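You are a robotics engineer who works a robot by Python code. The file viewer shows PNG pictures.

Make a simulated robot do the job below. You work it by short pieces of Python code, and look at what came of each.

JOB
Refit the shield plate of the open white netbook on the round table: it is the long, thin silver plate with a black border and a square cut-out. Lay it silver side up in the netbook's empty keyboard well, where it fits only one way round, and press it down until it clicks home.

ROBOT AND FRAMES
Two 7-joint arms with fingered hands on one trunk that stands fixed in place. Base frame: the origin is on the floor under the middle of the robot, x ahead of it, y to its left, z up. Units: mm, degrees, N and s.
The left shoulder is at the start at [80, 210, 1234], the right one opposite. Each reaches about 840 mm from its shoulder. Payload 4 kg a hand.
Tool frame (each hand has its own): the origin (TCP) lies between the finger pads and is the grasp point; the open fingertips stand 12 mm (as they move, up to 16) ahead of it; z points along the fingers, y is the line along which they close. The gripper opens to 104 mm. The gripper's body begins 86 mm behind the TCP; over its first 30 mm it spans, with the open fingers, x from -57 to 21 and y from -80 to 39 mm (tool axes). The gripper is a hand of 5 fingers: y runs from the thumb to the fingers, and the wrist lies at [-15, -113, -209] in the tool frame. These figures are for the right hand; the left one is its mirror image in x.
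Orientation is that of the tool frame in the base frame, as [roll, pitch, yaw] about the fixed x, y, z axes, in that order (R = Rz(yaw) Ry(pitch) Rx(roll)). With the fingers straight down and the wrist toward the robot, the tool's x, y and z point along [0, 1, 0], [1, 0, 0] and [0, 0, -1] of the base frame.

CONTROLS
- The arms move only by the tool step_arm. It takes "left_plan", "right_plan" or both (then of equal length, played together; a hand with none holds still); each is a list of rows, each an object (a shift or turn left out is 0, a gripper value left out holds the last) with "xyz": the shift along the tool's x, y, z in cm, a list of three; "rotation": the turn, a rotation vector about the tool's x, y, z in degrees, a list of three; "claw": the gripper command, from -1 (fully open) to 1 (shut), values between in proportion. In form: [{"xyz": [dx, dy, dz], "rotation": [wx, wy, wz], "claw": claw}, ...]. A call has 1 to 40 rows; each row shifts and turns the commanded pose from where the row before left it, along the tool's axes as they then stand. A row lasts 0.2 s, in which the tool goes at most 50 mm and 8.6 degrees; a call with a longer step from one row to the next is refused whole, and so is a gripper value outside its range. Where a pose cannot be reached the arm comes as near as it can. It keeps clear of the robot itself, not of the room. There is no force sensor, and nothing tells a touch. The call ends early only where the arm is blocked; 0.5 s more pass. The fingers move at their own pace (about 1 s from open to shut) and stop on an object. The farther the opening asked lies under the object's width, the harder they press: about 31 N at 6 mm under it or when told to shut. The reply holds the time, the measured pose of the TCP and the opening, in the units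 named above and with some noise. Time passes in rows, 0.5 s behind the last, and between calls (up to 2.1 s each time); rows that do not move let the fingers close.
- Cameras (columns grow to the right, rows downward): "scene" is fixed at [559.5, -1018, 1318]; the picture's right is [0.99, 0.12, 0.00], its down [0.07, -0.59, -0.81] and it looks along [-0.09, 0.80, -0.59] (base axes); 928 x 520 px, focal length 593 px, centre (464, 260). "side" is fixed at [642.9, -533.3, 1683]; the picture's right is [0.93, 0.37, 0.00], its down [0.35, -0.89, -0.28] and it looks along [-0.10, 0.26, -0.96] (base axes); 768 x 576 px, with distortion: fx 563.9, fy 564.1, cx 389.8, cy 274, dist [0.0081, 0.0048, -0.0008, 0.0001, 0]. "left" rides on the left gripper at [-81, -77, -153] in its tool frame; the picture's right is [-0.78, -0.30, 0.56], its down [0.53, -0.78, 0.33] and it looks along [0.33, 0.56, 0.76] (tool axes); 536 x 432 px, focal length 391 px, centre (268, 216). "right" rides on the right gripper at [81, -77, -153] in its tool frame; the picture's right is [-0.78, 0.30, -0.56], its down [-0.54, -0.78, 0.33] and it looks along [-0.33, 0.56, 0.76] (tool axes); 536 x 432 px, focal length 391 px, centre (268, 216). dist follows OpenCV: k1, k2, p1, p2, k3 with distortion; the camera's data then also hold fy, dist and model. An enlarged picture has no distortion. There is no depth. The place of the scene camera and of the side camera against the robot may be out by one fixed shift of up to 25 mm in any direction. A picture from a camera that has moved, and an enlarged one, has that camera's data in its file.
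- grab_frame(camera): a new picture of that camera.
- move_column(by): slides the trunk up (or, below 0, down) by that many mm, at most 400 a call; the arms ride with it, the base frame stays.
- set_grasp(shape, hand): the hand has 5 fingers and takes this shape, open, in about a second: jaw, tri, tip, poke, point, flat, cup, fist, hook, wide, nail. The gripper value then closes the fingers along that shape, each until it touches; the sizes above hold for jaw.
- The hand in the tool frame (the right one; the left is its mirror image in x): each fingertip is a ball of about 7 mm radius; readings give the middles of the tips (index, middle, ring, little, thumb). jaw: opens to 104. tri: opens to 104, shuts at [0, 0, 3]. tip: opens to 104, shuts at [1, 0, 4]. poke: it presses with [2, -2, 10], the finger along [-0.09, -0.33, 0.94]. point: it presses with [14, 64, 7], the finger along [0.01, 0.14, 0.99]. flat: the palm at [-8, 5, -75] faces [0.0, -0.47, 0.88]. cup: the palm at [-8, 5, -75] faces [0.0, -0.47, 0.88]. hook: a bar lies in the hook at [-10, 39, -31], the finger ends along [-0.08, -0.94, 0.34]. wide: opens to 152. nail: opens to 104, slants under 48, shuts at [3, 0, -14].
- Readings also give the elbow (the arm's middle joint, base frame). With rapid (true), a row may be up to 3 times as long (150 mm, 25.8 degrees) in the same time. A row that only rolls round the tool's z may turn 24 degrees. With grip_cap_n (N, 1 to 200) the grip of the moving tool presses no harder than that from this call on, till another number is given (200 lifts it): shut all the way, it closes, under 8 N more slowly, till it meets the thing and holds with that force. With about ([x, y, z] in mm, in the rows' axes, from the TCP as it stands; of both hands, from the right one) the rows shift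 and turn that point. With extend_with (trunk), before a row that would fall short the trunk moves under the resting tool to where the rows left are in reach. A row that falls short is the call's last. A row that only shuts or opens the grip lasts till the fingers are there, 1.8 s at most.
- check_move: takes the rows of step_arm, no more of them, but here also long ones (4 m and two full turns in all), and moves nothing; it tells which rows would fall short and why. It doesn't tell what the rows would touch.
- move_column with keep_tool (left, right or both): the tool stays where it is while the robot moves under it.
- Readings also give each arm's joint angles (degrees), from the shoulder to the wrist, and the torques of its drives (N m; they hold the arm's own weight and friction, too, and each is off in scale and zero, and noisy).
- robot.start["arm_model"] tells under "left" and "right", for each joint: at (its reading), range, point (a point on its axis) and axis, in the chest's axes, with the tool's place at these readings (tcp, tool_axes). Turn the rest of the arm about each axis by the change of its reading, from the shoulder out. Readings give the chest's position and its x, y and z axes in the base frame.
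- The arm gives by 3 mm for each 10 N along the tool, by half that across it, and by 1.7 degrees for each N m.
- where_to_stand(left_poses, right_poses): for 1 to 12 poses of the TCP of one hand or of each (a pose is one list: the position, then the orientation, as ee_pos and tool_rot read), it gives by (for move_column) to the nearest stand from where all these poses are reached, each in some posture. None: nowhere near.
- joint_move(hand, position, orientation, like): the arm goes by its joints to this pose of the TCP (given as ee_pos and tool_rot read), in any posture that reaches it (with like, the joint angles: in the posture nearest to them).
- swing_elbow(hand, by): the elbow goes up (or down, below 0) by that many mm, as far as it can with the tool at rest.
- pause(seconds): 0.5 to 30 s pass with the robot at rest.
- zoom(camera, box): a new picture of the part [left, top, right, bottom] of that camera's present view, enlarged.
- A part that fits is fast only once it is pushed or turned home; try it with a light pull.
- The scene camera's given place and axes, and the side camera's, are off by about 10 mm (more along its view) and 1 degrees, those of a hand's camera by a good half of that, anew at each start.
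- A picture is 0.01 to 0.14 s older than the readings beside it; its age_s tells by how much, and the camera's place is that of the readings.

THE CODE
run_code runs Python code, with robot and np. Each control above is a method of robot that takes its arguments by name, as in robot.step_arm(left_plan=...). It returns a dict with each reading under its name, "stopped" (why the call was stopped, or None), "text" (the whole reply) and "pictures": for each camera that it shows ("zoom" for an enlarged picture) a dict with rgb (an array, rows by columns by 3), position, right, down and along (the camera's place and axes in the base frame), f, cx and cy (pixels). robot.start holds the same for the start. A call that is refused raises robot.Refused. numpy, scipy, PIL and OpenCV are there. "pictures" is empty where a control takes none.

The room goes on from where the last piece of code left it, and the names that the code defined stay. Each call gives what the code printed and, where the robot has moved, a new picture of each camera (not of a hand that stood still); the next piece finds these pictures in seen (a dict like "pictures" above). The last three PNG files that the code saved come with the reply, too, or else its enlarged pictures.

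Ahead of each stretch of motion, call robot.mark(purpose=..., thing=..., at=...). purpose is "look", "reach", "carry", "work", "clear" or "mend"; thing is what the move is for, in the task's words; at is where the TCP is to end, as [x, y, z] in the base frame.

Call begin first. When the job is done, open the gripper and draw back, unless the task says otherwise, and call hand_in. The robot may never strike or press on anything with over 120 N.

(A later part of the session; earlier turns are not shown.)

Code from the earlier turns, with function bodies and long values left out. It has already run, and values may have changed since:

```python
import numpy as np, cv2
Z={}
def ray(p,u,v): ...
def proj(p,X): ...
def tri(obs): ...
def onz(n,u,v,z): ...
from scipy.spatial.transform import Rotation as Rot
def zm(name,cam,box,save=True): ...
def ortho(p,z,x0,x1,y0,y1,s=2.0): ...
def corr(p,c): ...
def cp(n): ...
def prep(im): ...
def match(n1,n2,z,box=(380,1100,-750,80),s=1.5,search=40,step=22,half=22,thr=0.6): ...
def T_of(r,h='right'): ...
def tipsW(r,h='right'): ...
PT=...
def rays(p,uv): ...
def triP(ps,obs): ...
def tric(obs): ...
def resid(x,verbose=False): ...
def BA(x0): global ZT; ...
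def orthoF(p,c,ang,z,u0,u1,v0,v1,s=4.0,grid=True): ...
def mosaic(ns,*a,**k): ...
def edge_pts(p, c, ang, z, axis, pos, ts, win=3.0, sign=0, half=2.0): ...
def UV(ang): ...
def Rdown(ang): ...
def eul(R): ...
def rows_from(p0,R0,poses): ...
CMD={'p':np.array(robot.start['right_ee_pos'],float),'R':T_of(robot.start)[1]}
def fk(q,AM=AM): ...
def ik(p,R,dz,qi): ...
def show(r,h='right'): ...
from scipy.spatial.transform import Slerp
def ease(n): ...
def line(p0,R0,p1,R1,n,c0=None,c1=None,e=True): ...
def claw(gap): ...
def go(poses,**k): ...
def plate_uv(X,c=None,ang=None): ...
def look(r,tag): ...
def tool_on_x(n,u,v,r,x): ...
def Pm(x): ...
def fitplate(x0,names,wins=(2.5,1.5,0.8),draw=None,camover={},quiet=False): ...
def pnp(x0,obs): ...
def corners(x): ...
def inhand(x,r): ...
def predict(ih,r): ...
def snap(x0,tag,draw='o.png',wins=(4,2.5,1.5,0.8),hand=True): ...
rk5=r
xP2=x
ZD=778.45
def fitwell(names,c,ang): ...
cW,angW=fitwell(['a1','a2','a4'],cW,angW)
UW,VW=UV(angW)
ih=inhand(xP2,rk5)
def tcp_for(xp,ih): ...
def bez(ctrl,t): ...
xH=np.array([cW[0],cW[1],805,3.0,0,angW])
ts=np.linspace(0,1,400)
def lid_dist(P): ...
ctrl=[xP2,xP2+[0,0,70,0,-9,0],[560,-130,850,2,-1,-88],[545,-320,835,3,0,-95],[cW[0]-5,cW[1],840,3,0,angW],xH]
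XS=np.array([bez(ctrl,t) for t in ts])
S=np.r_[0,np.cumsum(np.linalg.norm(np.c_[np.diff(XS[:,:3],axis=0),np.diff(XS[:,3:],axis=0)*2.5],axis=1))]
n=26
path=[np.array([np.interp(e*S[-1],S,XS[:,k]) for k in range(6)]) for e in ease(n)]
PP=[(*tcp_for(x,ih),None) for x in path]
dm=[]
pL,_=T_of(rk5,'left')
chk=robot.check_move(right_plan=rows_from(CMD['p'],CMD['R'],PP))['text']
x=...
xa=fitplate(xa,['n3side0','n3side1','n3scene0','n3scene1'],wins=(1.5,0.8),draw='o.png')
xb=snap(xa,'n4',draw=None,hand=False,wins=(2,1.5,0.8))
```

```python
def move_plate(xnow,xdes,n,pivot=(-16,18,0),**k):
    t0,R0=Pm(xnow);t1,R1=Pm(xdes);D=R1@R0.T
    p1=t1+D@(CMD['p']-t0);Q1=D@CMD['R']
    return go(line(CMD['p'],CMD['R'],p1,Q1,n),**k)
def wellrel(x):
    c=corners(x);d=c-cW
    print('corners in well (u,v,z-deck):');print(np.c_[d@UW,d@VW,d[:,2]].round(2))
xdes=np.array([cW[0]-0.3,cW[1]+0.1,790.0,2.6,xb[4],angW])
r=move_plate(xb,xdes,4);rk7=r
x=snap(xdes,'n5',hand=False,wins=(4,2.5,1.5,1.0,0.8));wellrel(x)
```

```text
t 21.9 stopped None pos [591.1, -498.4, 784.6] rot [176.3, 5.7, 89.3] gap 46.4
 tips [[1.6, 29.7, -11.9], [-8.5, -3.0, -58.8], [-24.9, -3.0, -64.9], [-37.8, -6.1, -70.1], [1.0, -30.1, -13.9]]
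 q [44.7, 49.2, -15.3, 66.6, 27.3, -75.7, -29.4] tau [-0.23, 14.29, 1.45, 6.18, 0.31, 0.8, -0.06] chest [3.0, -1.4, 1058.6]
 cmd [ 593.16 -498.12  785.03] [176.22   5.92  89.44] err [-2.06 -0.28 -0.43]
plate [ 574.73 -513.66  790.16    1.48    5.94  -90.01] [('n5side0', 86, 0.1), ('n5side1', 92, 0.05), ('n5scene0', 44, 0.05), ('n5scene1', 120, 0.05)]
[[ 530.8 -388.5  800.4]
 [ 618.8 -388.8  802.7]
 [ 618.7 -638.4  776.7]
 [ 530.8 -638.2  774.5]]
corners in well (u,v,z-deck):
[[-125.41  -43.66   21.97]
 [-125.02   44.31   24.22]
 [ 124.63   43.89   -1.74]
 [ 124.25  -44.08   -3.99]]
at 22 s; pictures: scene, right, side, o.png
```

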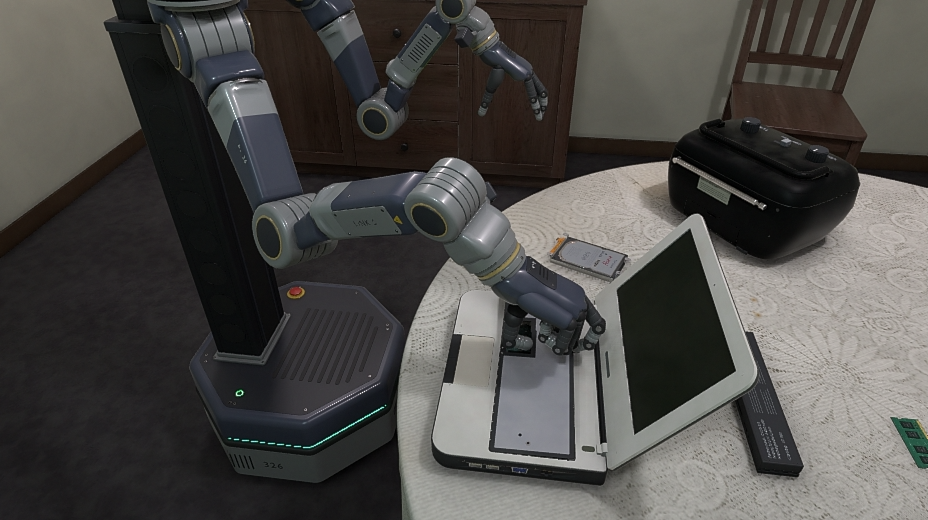

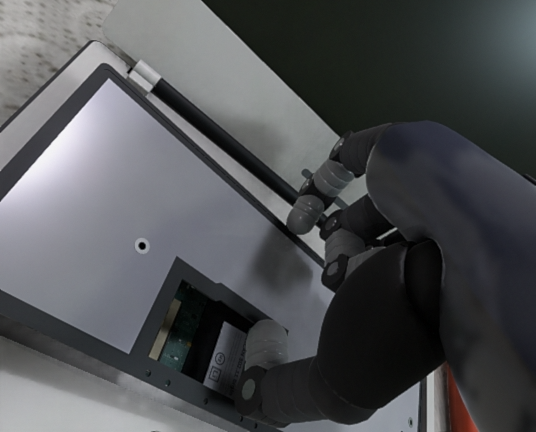

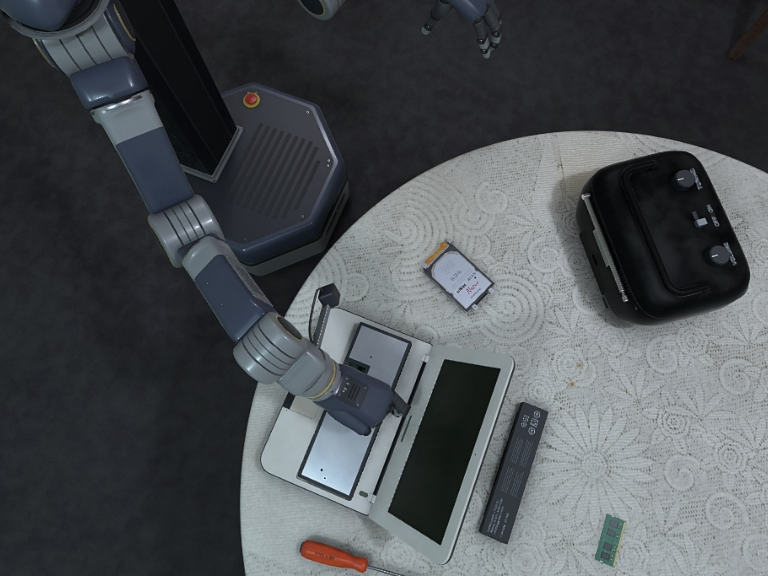

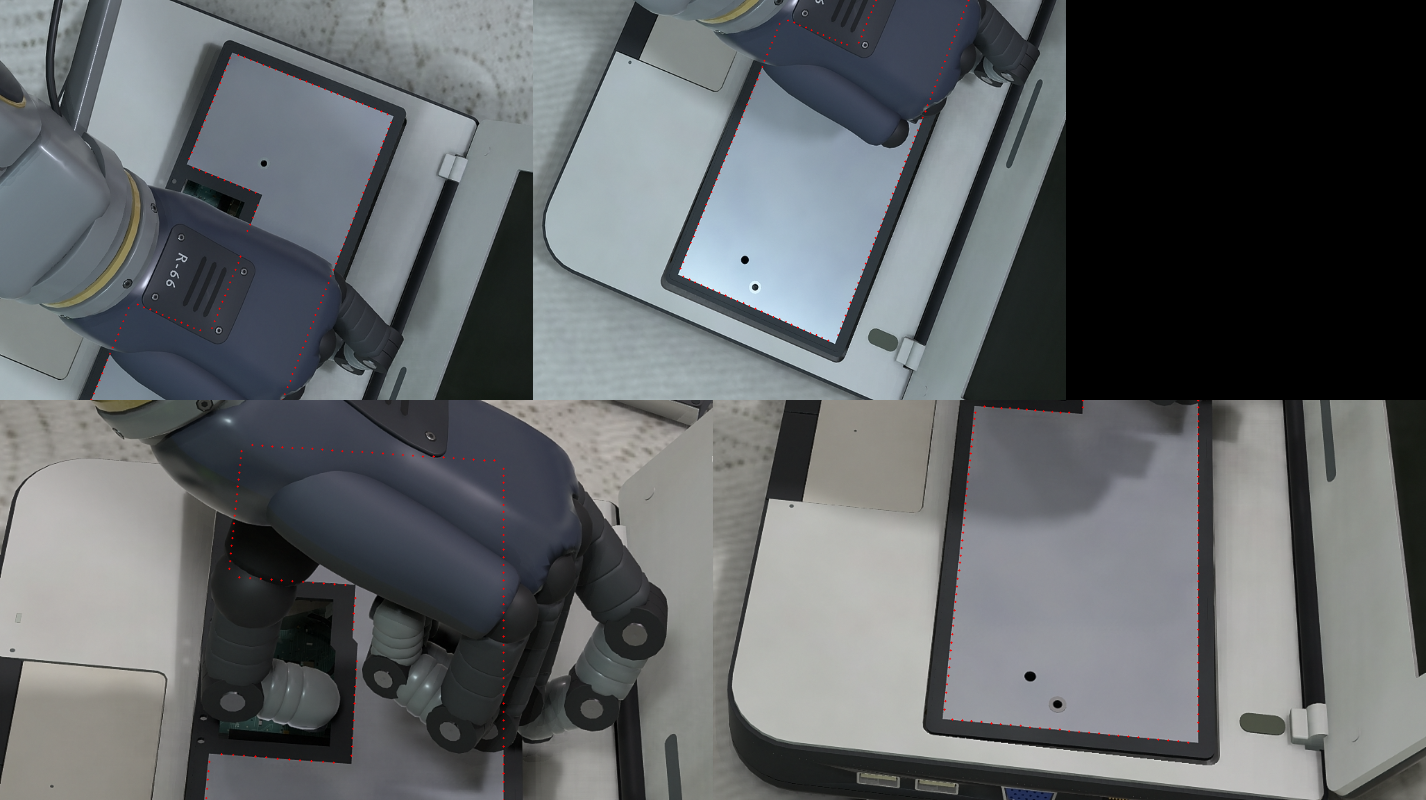

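```python
xn5=x.copy();t,R=Pm(x)
piv=t+R@np.array([-16,44,-1.6]);print(piv)
D=Rot.from_rotvec(UW*np.radians(1.6)).as_matrix()
des=piv+np.array([-0.3,0.0,0]);des[2]=ZD+0.9
p1=des+D@(CMD['p']-piv);Q1=D@CMD['R']
r=go(line(CMD['p'],CMD['R'],p1,Q1,4));rk8=r
x=snap(np.array([cW[0],cW[1],778.6,3,0.7,angW]),'n6',hand=False,wins=(4,2.5,1.5,1.0,0.8));wellrel(x)
```

```text
[ 618.75596572 -497.70615693  791.3497876 ]
t 23.2 stopped None pos [590.1, -499.2, 772.1] rot [174.7, 5.8, 89.0] gap 29.5
 tips [[4.4, 13.8, -18.7], [-8.5, -3.0, -58.8], [-24.9, -3.0, -64.9], [-37.8, -6.1, -70.1], [1.3, -16.7, -16.1]]
 q [45.1, 46.8, -14.9, 67.4, 27.8, -73.0, -30.6] tau [-0.24, 14.54, 1.36, 5.53, 0.27, 0.79, -0.05] chest [2.8, -1.3, 1058.6]
 cmd [ 593.05 -498.12  772.32] [174.61   5.9   89.27] err [-2.95 -1.08 -0.22]
plate [ 575.57 -513.44  775.26    0.09    0.16  -90.08] [('n6side0', 87, 0.1), ('n6side1', 93, 0.15), ('n6scene0', 42, 0.15), ('n6scene1', 121, 0.15)]
[[ 531.8 -387.9  773.9]
 [ 619.8 -388.   774.1]
 [ 619.4 -639.   773.4]
 [ 531.4 -638.9  773.2]]
corners in well (u,v,z-deck):
[[-126.08  -42.7    -4.5 ]
 [-125.81   45.3    -4.36]
 [ 125.19   44.53   -5.08]
 [ 124.92  -43.46   -5.22]]
at 24 s; pictures: scene, right, side, o.png
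```

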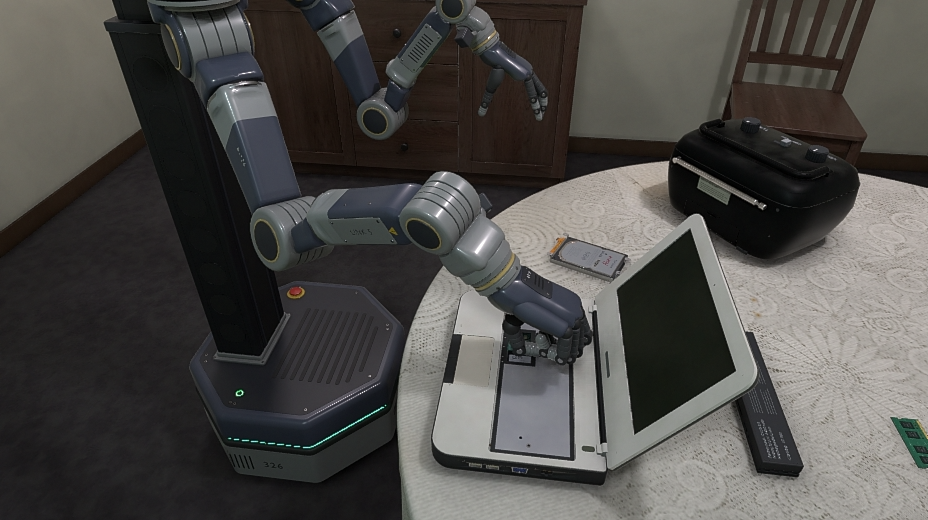

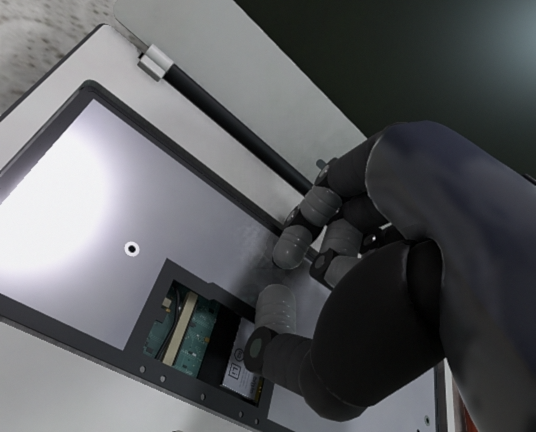

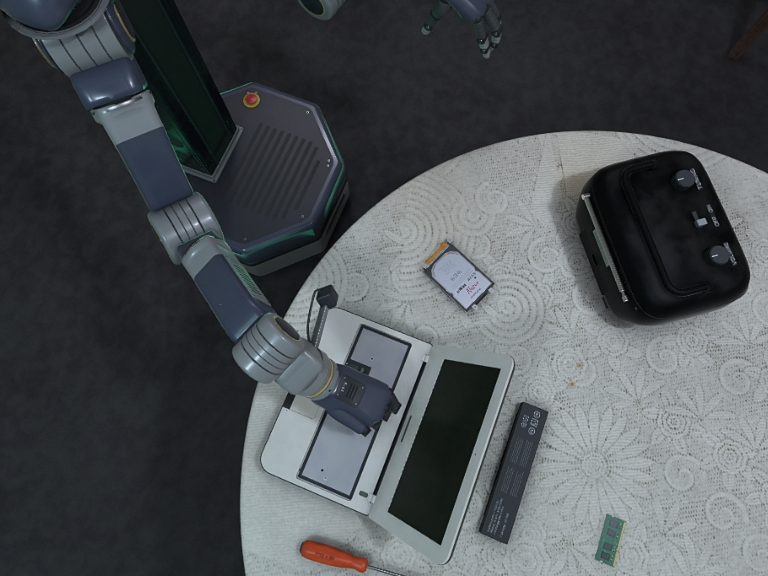

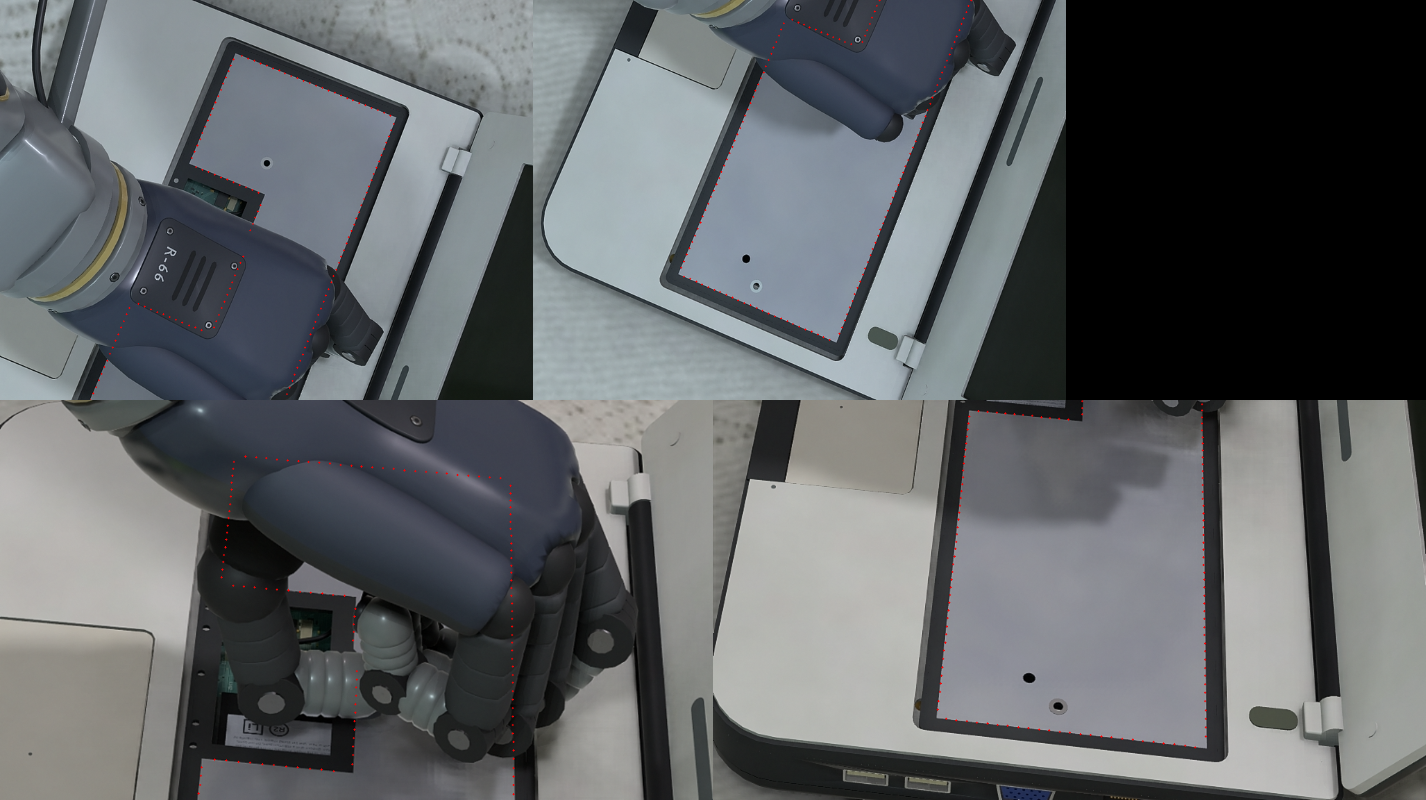

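```python
xn6=x.copy()
pr=cW+UW*5+VW*3
R0=Rdown(0)
tp=np.array([pr[0],pr[1],0])-R0@np.array([2,-2,10.]);tp[2]=812
robot.mark(purpose='reach',thing='shield plate',at=[float(tp[0]),float(tp[1]),786.0])
p0=CMD['p'].copy();sl=Slerp([0,1],Rot.from_matrix([CMD['R'],R0]))
PP=[(bez([p0,p0+[0,0,30],tp],t),sl(min(1,t*t)).as_matrix(),None) for t in ease(5)]
r=go(PP)
r=robot.set_grasp(shape='poke',hand='right');show(r);rk9=r
print(plate_uv(tipsW(r),cW,angW))
x=snap(xn6,'n7',hand=False,wins=(2.5,1.5,1.0,0.8));wellrel(x);xn7=x
```

```text
t 25.5 stopped None pos [579.0, -521.4, 812.2] rot [179.8, -0.1, 89.9] gap 0.0
 tips [[4.9, 3.5, -13.6], [-7.5, -4.0, -53.6], [-25.8, -7.1, -62.3], [-36.1, -6.5, -67.6], [2.2, -6.7, -15.4]]
 q [46.6, 57.0, -12.5, 59.1, 31.9, -83.4, -31.3] tau [0.11, 15.32, 1.25, 5.86, 0.33, 0.72, -0.03] chest [2.9, -1.4, 1058.6]
 cmd [ 579.66 -520.88  812.  ] [-180.    0.   90.] err [-0.66 -0.52  0.2 ]
t 27.1 stopped None pos [579.5, -521.1, 812.0] rot [-180.0, 0.1, 89.8] gap 0.0
 tips [[2.3, 6.4, 4.7], [-10.1, -2.7, -44.7], [-25.1, -7.4, -49.5], [-38.7, -8.5, -54.7], [10.2, 0.3, -39.2]]
 q [46.5, 57.1, -12.6, 58.9, 31.7, -83.3, -31.1] tau [0.07, 15.99, 1.27, 5.45, 0.29, 0.62, -0.09] chest [2.8, -1.4, 1058.6]
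[[  4.96  11.25 807.3 ]
 [ 17.23   2.08 856.72]
 [ 32.2   -2.69 861.54]
 [ 45.78  -3.86 866.77]
 [ -3.05   5.19 851.18]]
plate [ 575.66 -513.43  775.22    0.12    0.17  -90.06] [('n7side0', 109, 0.05), ('n7side1', 88, 0.1), ('n7scene0', 45, 0.1), ('n7scene1', 122, 0.11)]
[[ 531.8 -387.9  773.9]
 [ 619.8 -388.   774.1]
 [ 619.5 -639.   773.4]
 [ 531.5 -638.9  773.2]]
corners in well (u,v,z-deck):
[[-126.08  -42.66   -4.55]
 [-125.85   45.34   -4.37]
 [ 125.15   44.68   -5.1 ]
 [ 124.92  -43.32   -5.28]]
at 27 s; pictures: scene, right, side, o.png
```

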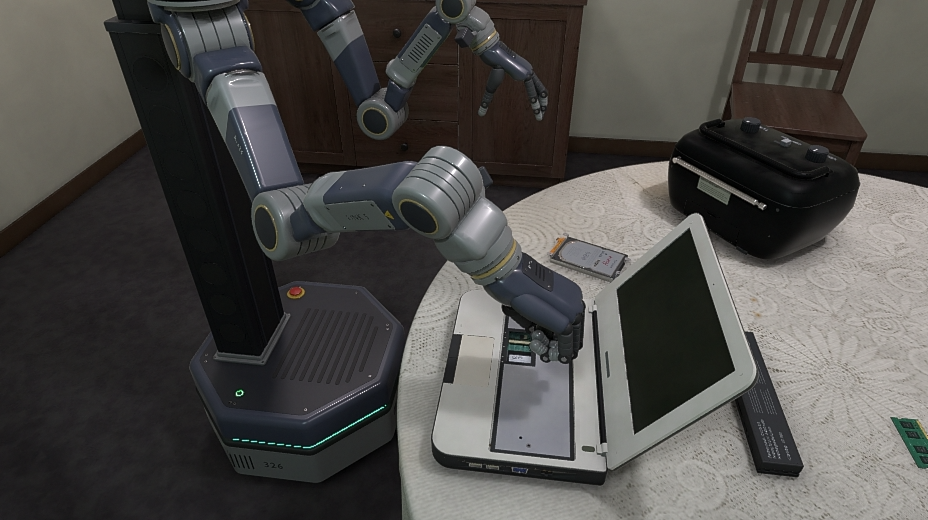

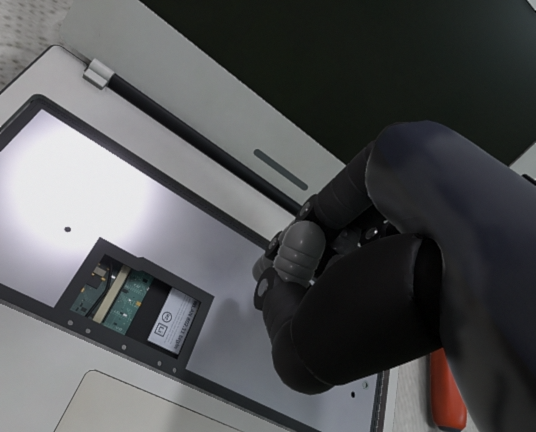

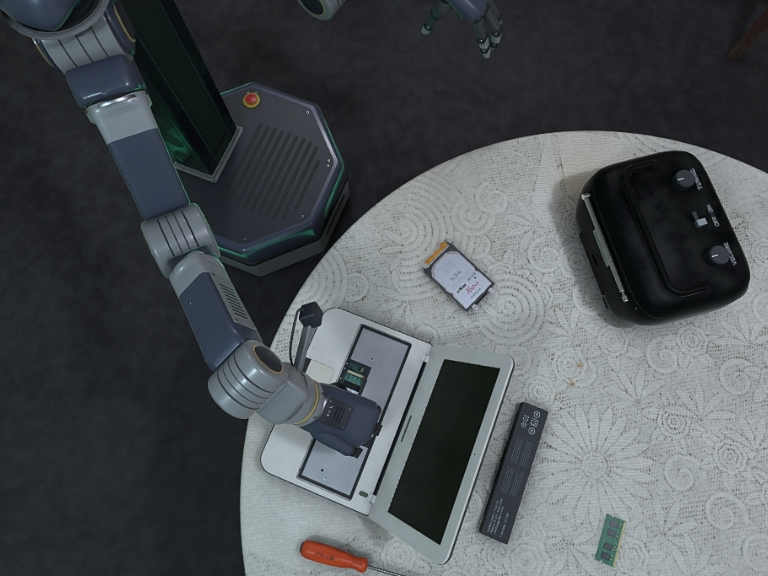

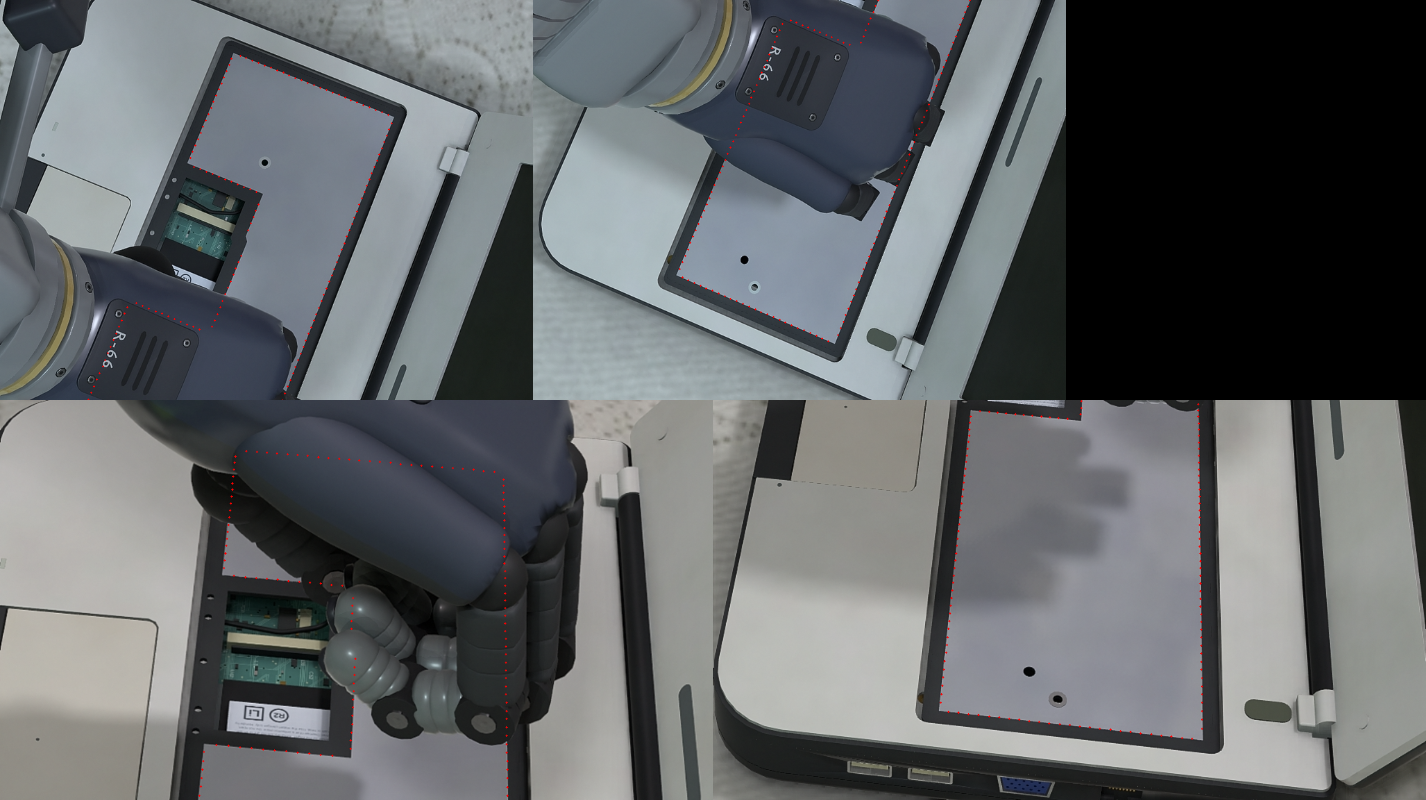

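```python
tq=CMD['p']+[-7,0,0]
robot.mark(purpose='work',thing='shield plate',at=[float(tq[0]),float(tq[1]),786.0])
PP=[(np.array([tq[0]+d,tq[1],z]),R0,None) for d,z in [(4,806),(1,796),(0,789),(0,785),(0,782),(0,779.5),(0,779.5)]]
r=go(PP,grip_cap_n=200);rk10=r
def force(r,r0):
    q=np.array(r['right_joint angles']);p,_,_=fk(q);J=np.array([(fk(q+np.eye(7)[i]*0.01)[0]-p)/np.radians(0.01)/1000 for i in range(7)])
    dt=np.array(r['right_joint torques'])-np.array(r0['right_joint torques'])
    return np.linalg.lstsq(J,-dt,rcond=None)[0].round(1)
print('force',force(r,rk9));print(plate_uv(tipsW(r)[0],cW,angW))
x=snap(xn7,'n8',hand=False,wins=(2.5,1.5,1.0,0.8));wellrel(x);xn8=x
```

```text
t 28.6 stopped None pos [572.4, -521.9, 785.6] rot [179.5, 0.2, 89.9] gap 0.0
 tips [[1.9, -0.3, 3.3], [-9.0, -4.4, -46.9], [-24.6, -6.8, -54.9], [-38.0, -9.2, -61.8], [5.7, -3.2, -40.7]]
 q [47.2, 53.4, -12.4, 59.7, 31.6, -80.5, -33.1] tau [0.49, 9.37, 0.42, 2.08, -0.4, -0.24, -0.25] chest [2.6, 0.0, 1058.6]
 cmd [ 572.66 -520.88  779.5 ] [180.   0.  90.] err [-0.26 -1.02  6.1 ]
force [ 1.   0.1 10.7]
[[  6.12  -2.53 782.29]]
plate [ 575.12 -513.82  775.64    0.11    0.19  -90.07] [('n8side0', 108, 0.05), ('n8side1', 98, 0.1), ('n8scene0', 27, 0.11), ('n8scene1', 117, 0.15)]
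[[ 531.3 -388.3  774.4]
 [ 619.3 -388.4  774.5]
 [ 619.  -639.4  773.7]
 [ 531.  -639.3  773.5]]
corners in well (u,v,z-deck):
[[-125.69  -43.19   -4.08]
 [-125.45   44.81   -3.91]
 [ 125.55   44.12   -4.73]
 [ 125.31  -43.88   -4.91]]
at 29 s; pictures: scene, right, side, o.png
```

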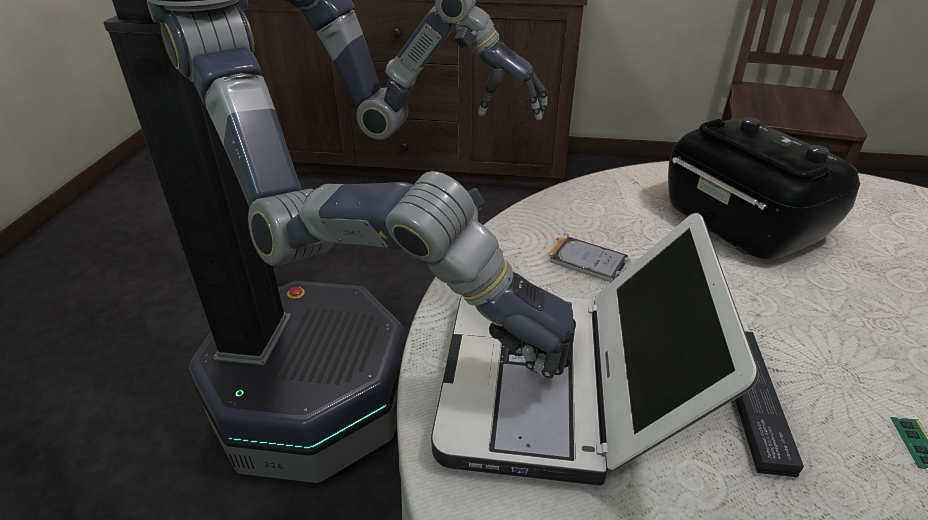

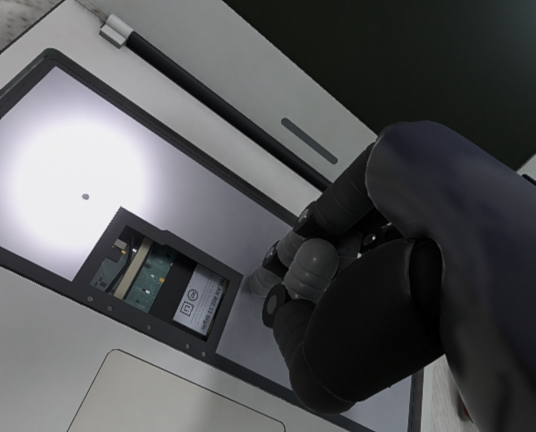

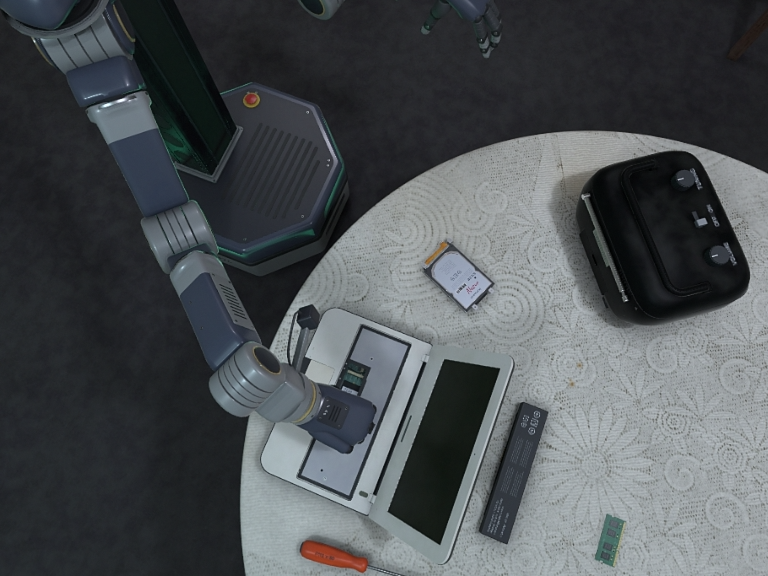

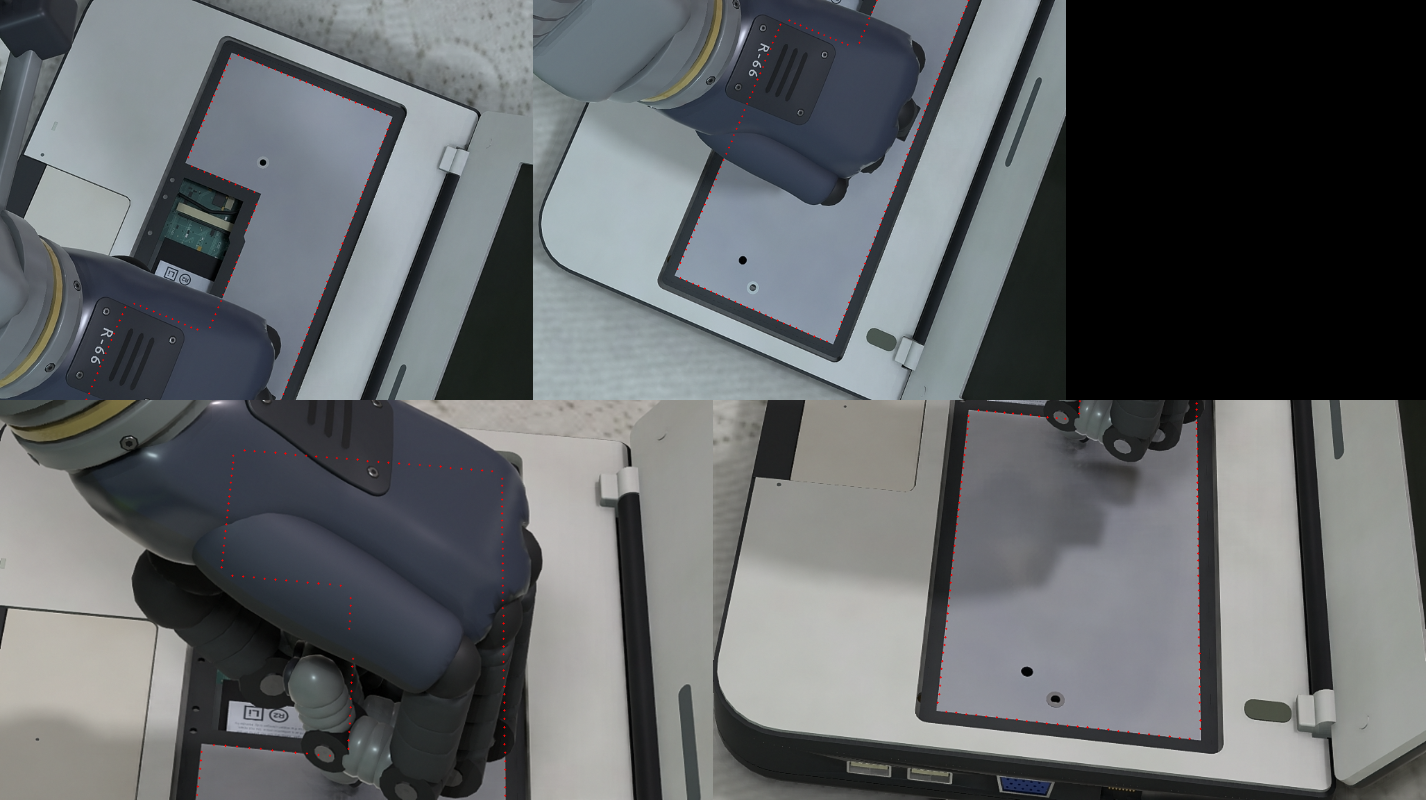

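```python
def centroid(n,X,rad=2.6):
    p=cp(n);g=cv2.cvtColor(Z[n]['rgb'],cv2.COLOR_RGB2GRAY).astype('f4')
    X=np.array(X,float)
    for it in range(3):
        a=np.arange(-rad,rad+.01,0.05);A,B=np.meshgrid(a,a);P=X+np.stack([A,B,0*A],-1);uv=proj(p,P)-0.5
        I=cv2.remap(g,uv[...,0].astype('f4'),uv[...,1].astype('f4'),cv2.INTER_LINEAR);m=A*A+B*B<rad*rad
        bg=np.percentile(I[m],80);lo=np.percentile(I[m],10);wv=np.clip((bg-I)/(bg-lo)*1.6-0.3,0,1)*m
        X=X+[(wv*A).sum()/wv.sum(),(wv*B).sum()/wv.sum(),0]
    return (n,*proj(p,X))
def holes(tag,x):
    t,R=Pm(x)
    for P in [(103,-13,0)]:
        X=t+R@P
        print(tag,P,tric([centroid(tag+'side1',X),centroid(tag+'scene1',X)]))
holes('n6',xn6);holes('n7',xn7);holes('n8',xn8)
for k in ['screw1','screw2','screw3','hole4']: print(k,tric(PT[k][:2]))
zm('e1','scene',[480,425,590,475]);zm('e2','side',[285,455,365,515])
zm('e3','right',[0,30,200,190])
```

```text
n6 (103, -13, 0) (array([ 562.44, -616.43,  774.92]), array([0.02, 0.02]))
n7 (103, -13, 0) (array([ 562.48, -616.41,  774.89]), array([0.02, 0.02]))
n8 (103, -13, 0) (array([ 561.93, -616.81,  775.27]), array([0.02, 0.02]))
screw1 (array([ 607.96, -399.47,  773.89]), array([0., 0.]))
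screw2 (array([ 535.88, -514.35,  773.46]), array([0.07, 0.07]))
screw3 (array([ 531.51, -628.78,  773.27]), array([0.13, 0.13]))
hole4 (array([ 614.34, -632.53,  773.46]), array([0.13, 0.13]))
at 29 s; pictures: e1.png, e2.png, e3.png
```

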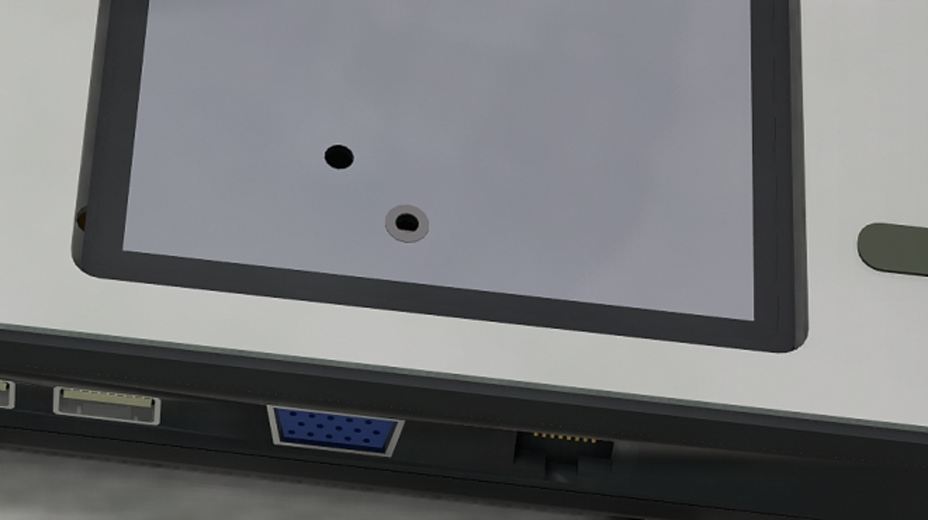

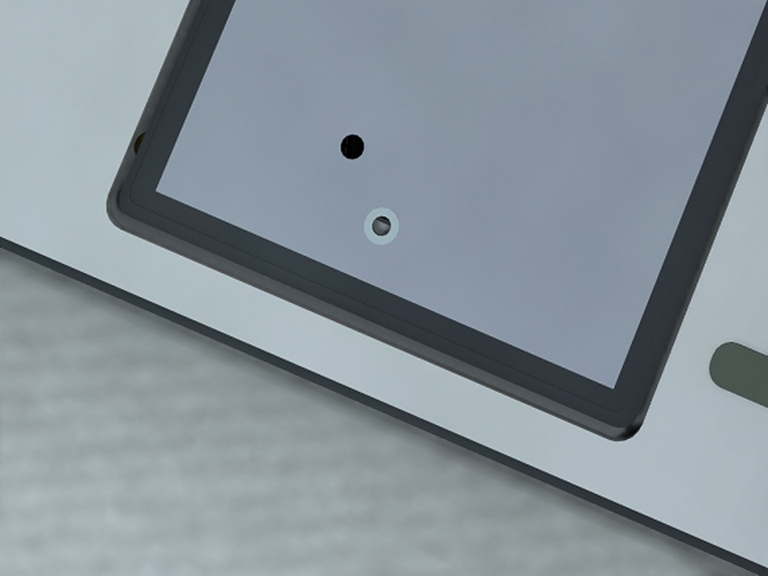

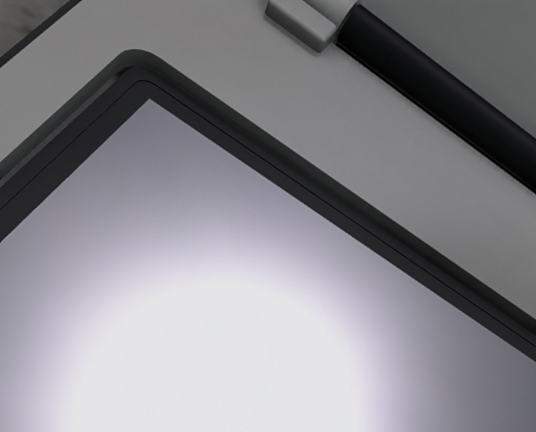

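```python
def shift(n1,n2,X,half=8,s=8):
    a=orthoF(cp(n1),X,0,X[2],-half,half,-half,half,s,False);b=orthoF(cp(n2),X,0,X[2],-half-2,half+2,-half-2,half+2,s,False)
    a=cv2.cvtColor(a,cv2.COLOR_RGB2GRAY).astype('f4');b=cv2.cvtColor(b,cv2.COLOR_RGB2GRAY).astype('f4')
    r=cv2.matchTemplate(b,a,cv2.TM_CCOEFF_NORMED);_,mx,_,(ix,iy)=cv2.minMaxLoc(r)
    if ix in(0,r.shape[1]-1) or iy in (0,r.shape[0]-1): return None
    dx=0.5*(r[iy,ix-1]-r[iy,ix+1])/(r[iy,ix-1]-2*mx+r[iy,ix+1]);dy=0.5*(r[iy-1,ix]-r[iy+1,ix])/(r[iy-1,ix]-2*mx+r[iy+1,ix])
    return np.round([(ix+dx)/s-2,-((iy+dy)/s-2),mx],2)
btn=onz(cp('a2'),500,504,ZD);print(btn)
hin=np.array([645,-402,783.]);tpc=onz(cp('a2'),205,50,ZD)
for tag in ['n5','n7','n8']:
    print(tag,'btn',shift('a2',tag+'side1',btn),shift('z2',tag+'scene1',btn),'hinge',shift('hg1',tag+'side0',hin),shift('hg2',tag+'scene0',hin),'tp',shift('z2',tag+'scene1',tpc))
```

```text
[ 633.01662018 -623.9761043   778.45      ]
n5 btn [-0.   -0.11  1.  ] [-0.   -0.01  0.98] hinge [0.01 0.05 0.97] [0.79 0.44 0.09] tp [-0.01  0.26  0.52]
n7 btn [ 0.04 -0.1   1.  ] [ 0.04 -0.01  0.98] hinge [0.03 0.05 0.99] [0.22 0.06 0.91] tp [0.04 0.09 0.77]
n8 btn [ 0.04 -0.09  1.  ] [ 0.05 -0.02  0.98] hinge [0.03 0.04 0.99] [ 0.03 -0.01  0.99] tp [0.03 0.   0.8 ]
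at 29 s; pictures: none, as the robot has not moved
```

```python
fin=np.array([470.,-470,900])
robot.mark(purpose='clear',thing='shield plate',at=[float(t) for t in fin])
p=CMD['p'].copy()
r=go([(p+[0,0,4],R0,None),(p+[0,0,12],R0,None),(p+[-2,1,24],R0,None),(p+[-6,3,34],R0,None)])
x=snap(xn8,'n9',hand=False,wins=(2.5,1.5,1.0,0.8));wellrel(x);xn9=x
holes('n9',xn9)
```

```text
t 29.8 stopped None pos [563.7, -518.2, 812.1] rot [-180.0, 0.1, 89.7] gap 0.0
 tips [[1.9, -0.3, 3.3], [-9.0, -4.4, -46.9], [-24.6, -6.8, -54.9], [-38.0, -9.2, -61.8], [5.7, -3.2, -40.7]]
 q [48.4, 54.9, -13.8, 63.3, 32.6, -85.0, -30.3] tau [-0.55, 15.4, 1.27, 5.14, 0.36, 0.68, -0.05] chest [3.0, -0.5, 1059.6]
 cmd [ 566.66 -517.88  813.5 ] [180.   0.  90.] err [-2.96 -0.32 -1.4 ]
plate [ 574.82 -514.04  775.81    0.2     0.16  -90.08] [('n9side0', 107, 0.05), ('n9side1', 97, 0.05), ('n9scene0', 52, 0.1), ('n9scene1', 123, 0.1)]
[[ 531.  -388.5  774.4]
 [ 619.  -388.6  774.7]
 [ 618.7 -639.6  774. ]
 [ 530.7 -639.5  773.7]]
corners in well (u,v,z-deck):
[[-125.48  -43.46   -4.03]
 [-125.22   44.54   -3.73]
 [ 125.78   43.8    -4.44]
 [ 125.52  -44.2    -4.75]]
n9 (103, -13, 0) (array([ 561.61, -617.03,  775.52]), array([0., 0.]))
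at 30 s; pictures: scene, right, side, o.png
```

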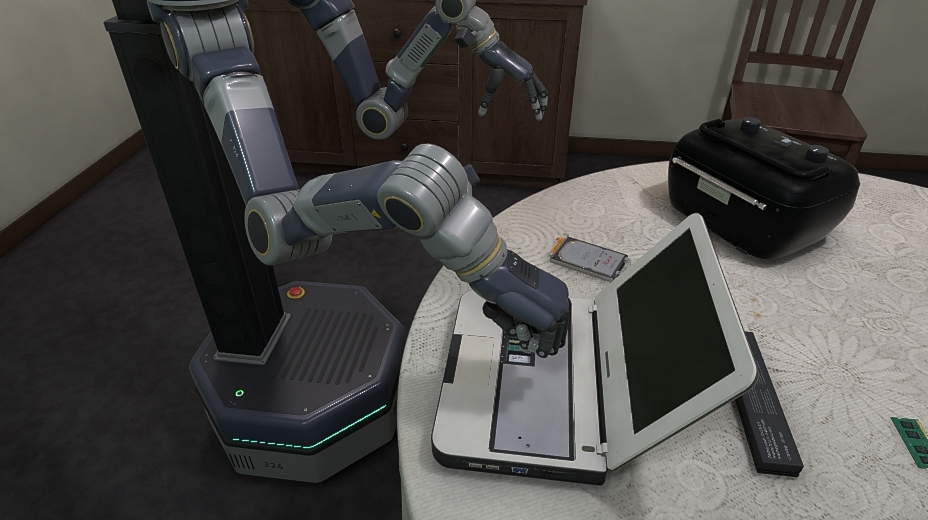

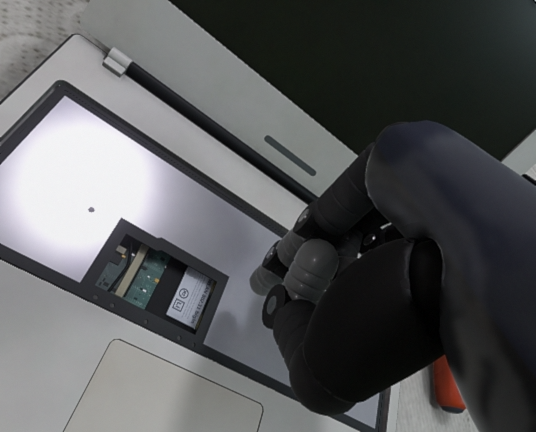

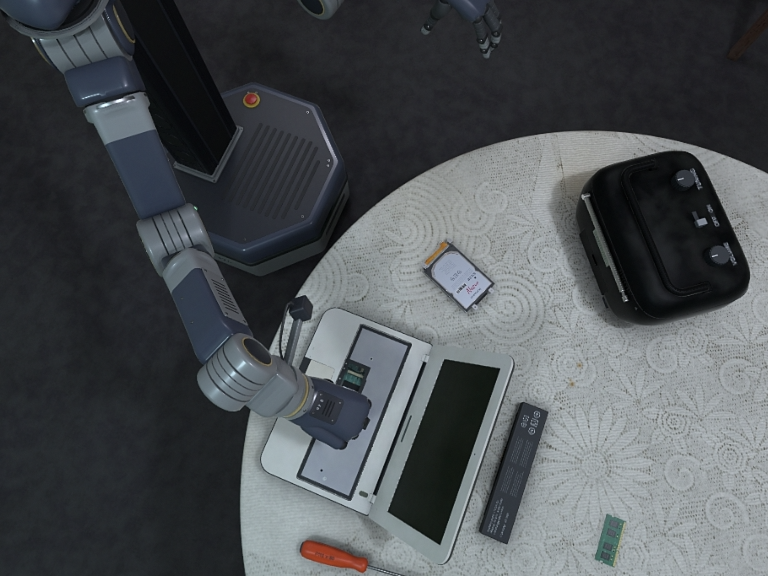

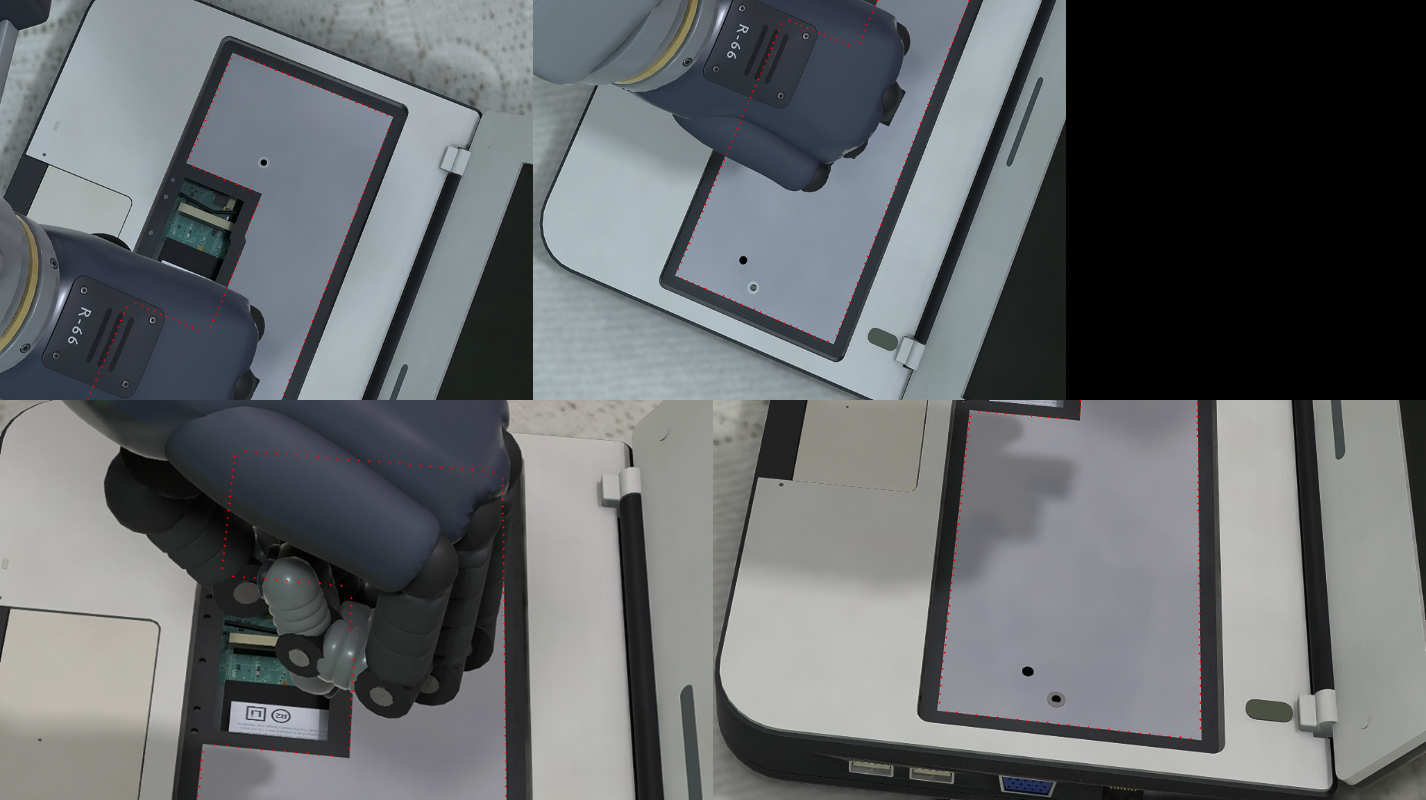

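```python
r=go(line(CMD['p'],CMD['R'],fin,R0,7,None,-1))
if r['right_finger_gap']<60:
    r=robot.set_grasp(shape='jaw',hand='right');show(r)
x=snap(xn9,'n10',hand=False,draw=None,wins=(2.5,1.5,1.0,0.8));wellrel(x);holes('n10',x)
zm('f1','scene',[420,270,630,500]);zm('f2','right',[0,0,400,322])
```

```text
t 31.7 stopped None pos [468.6, -471.5, 899.8] rot [-180.0, 0.1, 89.8] gap 0.0
 tips [[1.9, -0.3, 3.3], [-9.0, -4.4, -46.9], [-24.6, -6.8, -54.9], [-38.0, -9.2, -61.8], [5.7, -3.2, -40.7]]
 q [53.1, 52.2, -11.0, 91.6, 35.6, -109.2, -21.6] tau [0.18, 13.22, 1.32, 3.49, 0.33, 0.64, -0.11] chest [2.9, -0.5, 1059.7]
 cmd [ 470. -470.  900.] [-180.    0.   90.] err [-1.4 -1.5 -0.2]
t 32.6 stopped None pos [468.2, -471.7, 899.7] rot [-180.0, 0.1, 89.8] gap 96.7
 tips [[4.4, 53.4, 4.6], [-11.0, 54.5, 4.1], [-27.3, 54.3, 2.2], [-45.9, 46.6, -13.9], [0.0, -56.2, 3.2]]
 q [53.2, 52.3, -11.0, 91.6, 35.6, -109.3, -21.7] tau [0.08, 13.05, 1.24, 3.66, 0.31, 0.87, -0.08] chest [2.8, -0.4, 1059.7]
plate [ 574.79 -514.02  775.66   -0.03    0.06  -90.1 ] [('n10side0', 138, 0.1), ('n10side1', 136, 0.1), ('n10scene0', 129, 0.1), ('n10scene1', 123, 0.15)]
[[ 531.  -388.4  774.2]
 [ 619.  -388.6  774.2]
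 [ 618.6 -639.6  773.9]
 [ 530.6 -639.4  774. ]]
corners in well (u,v,z-deck):
[[-125.51  -43.46   -4.25]
 [-125.22   44.54   -4.29]
 [ 125.78   43.72   -4.54]
 [ 125.49  -44.28   -4.49]]
n10 (103, -13, 0) (array([ 561.59, -617.02,  775.51]), array([0.02, 0.02]))
at 33 s; pictures: scene, right, side, f1.png, f2.png
```

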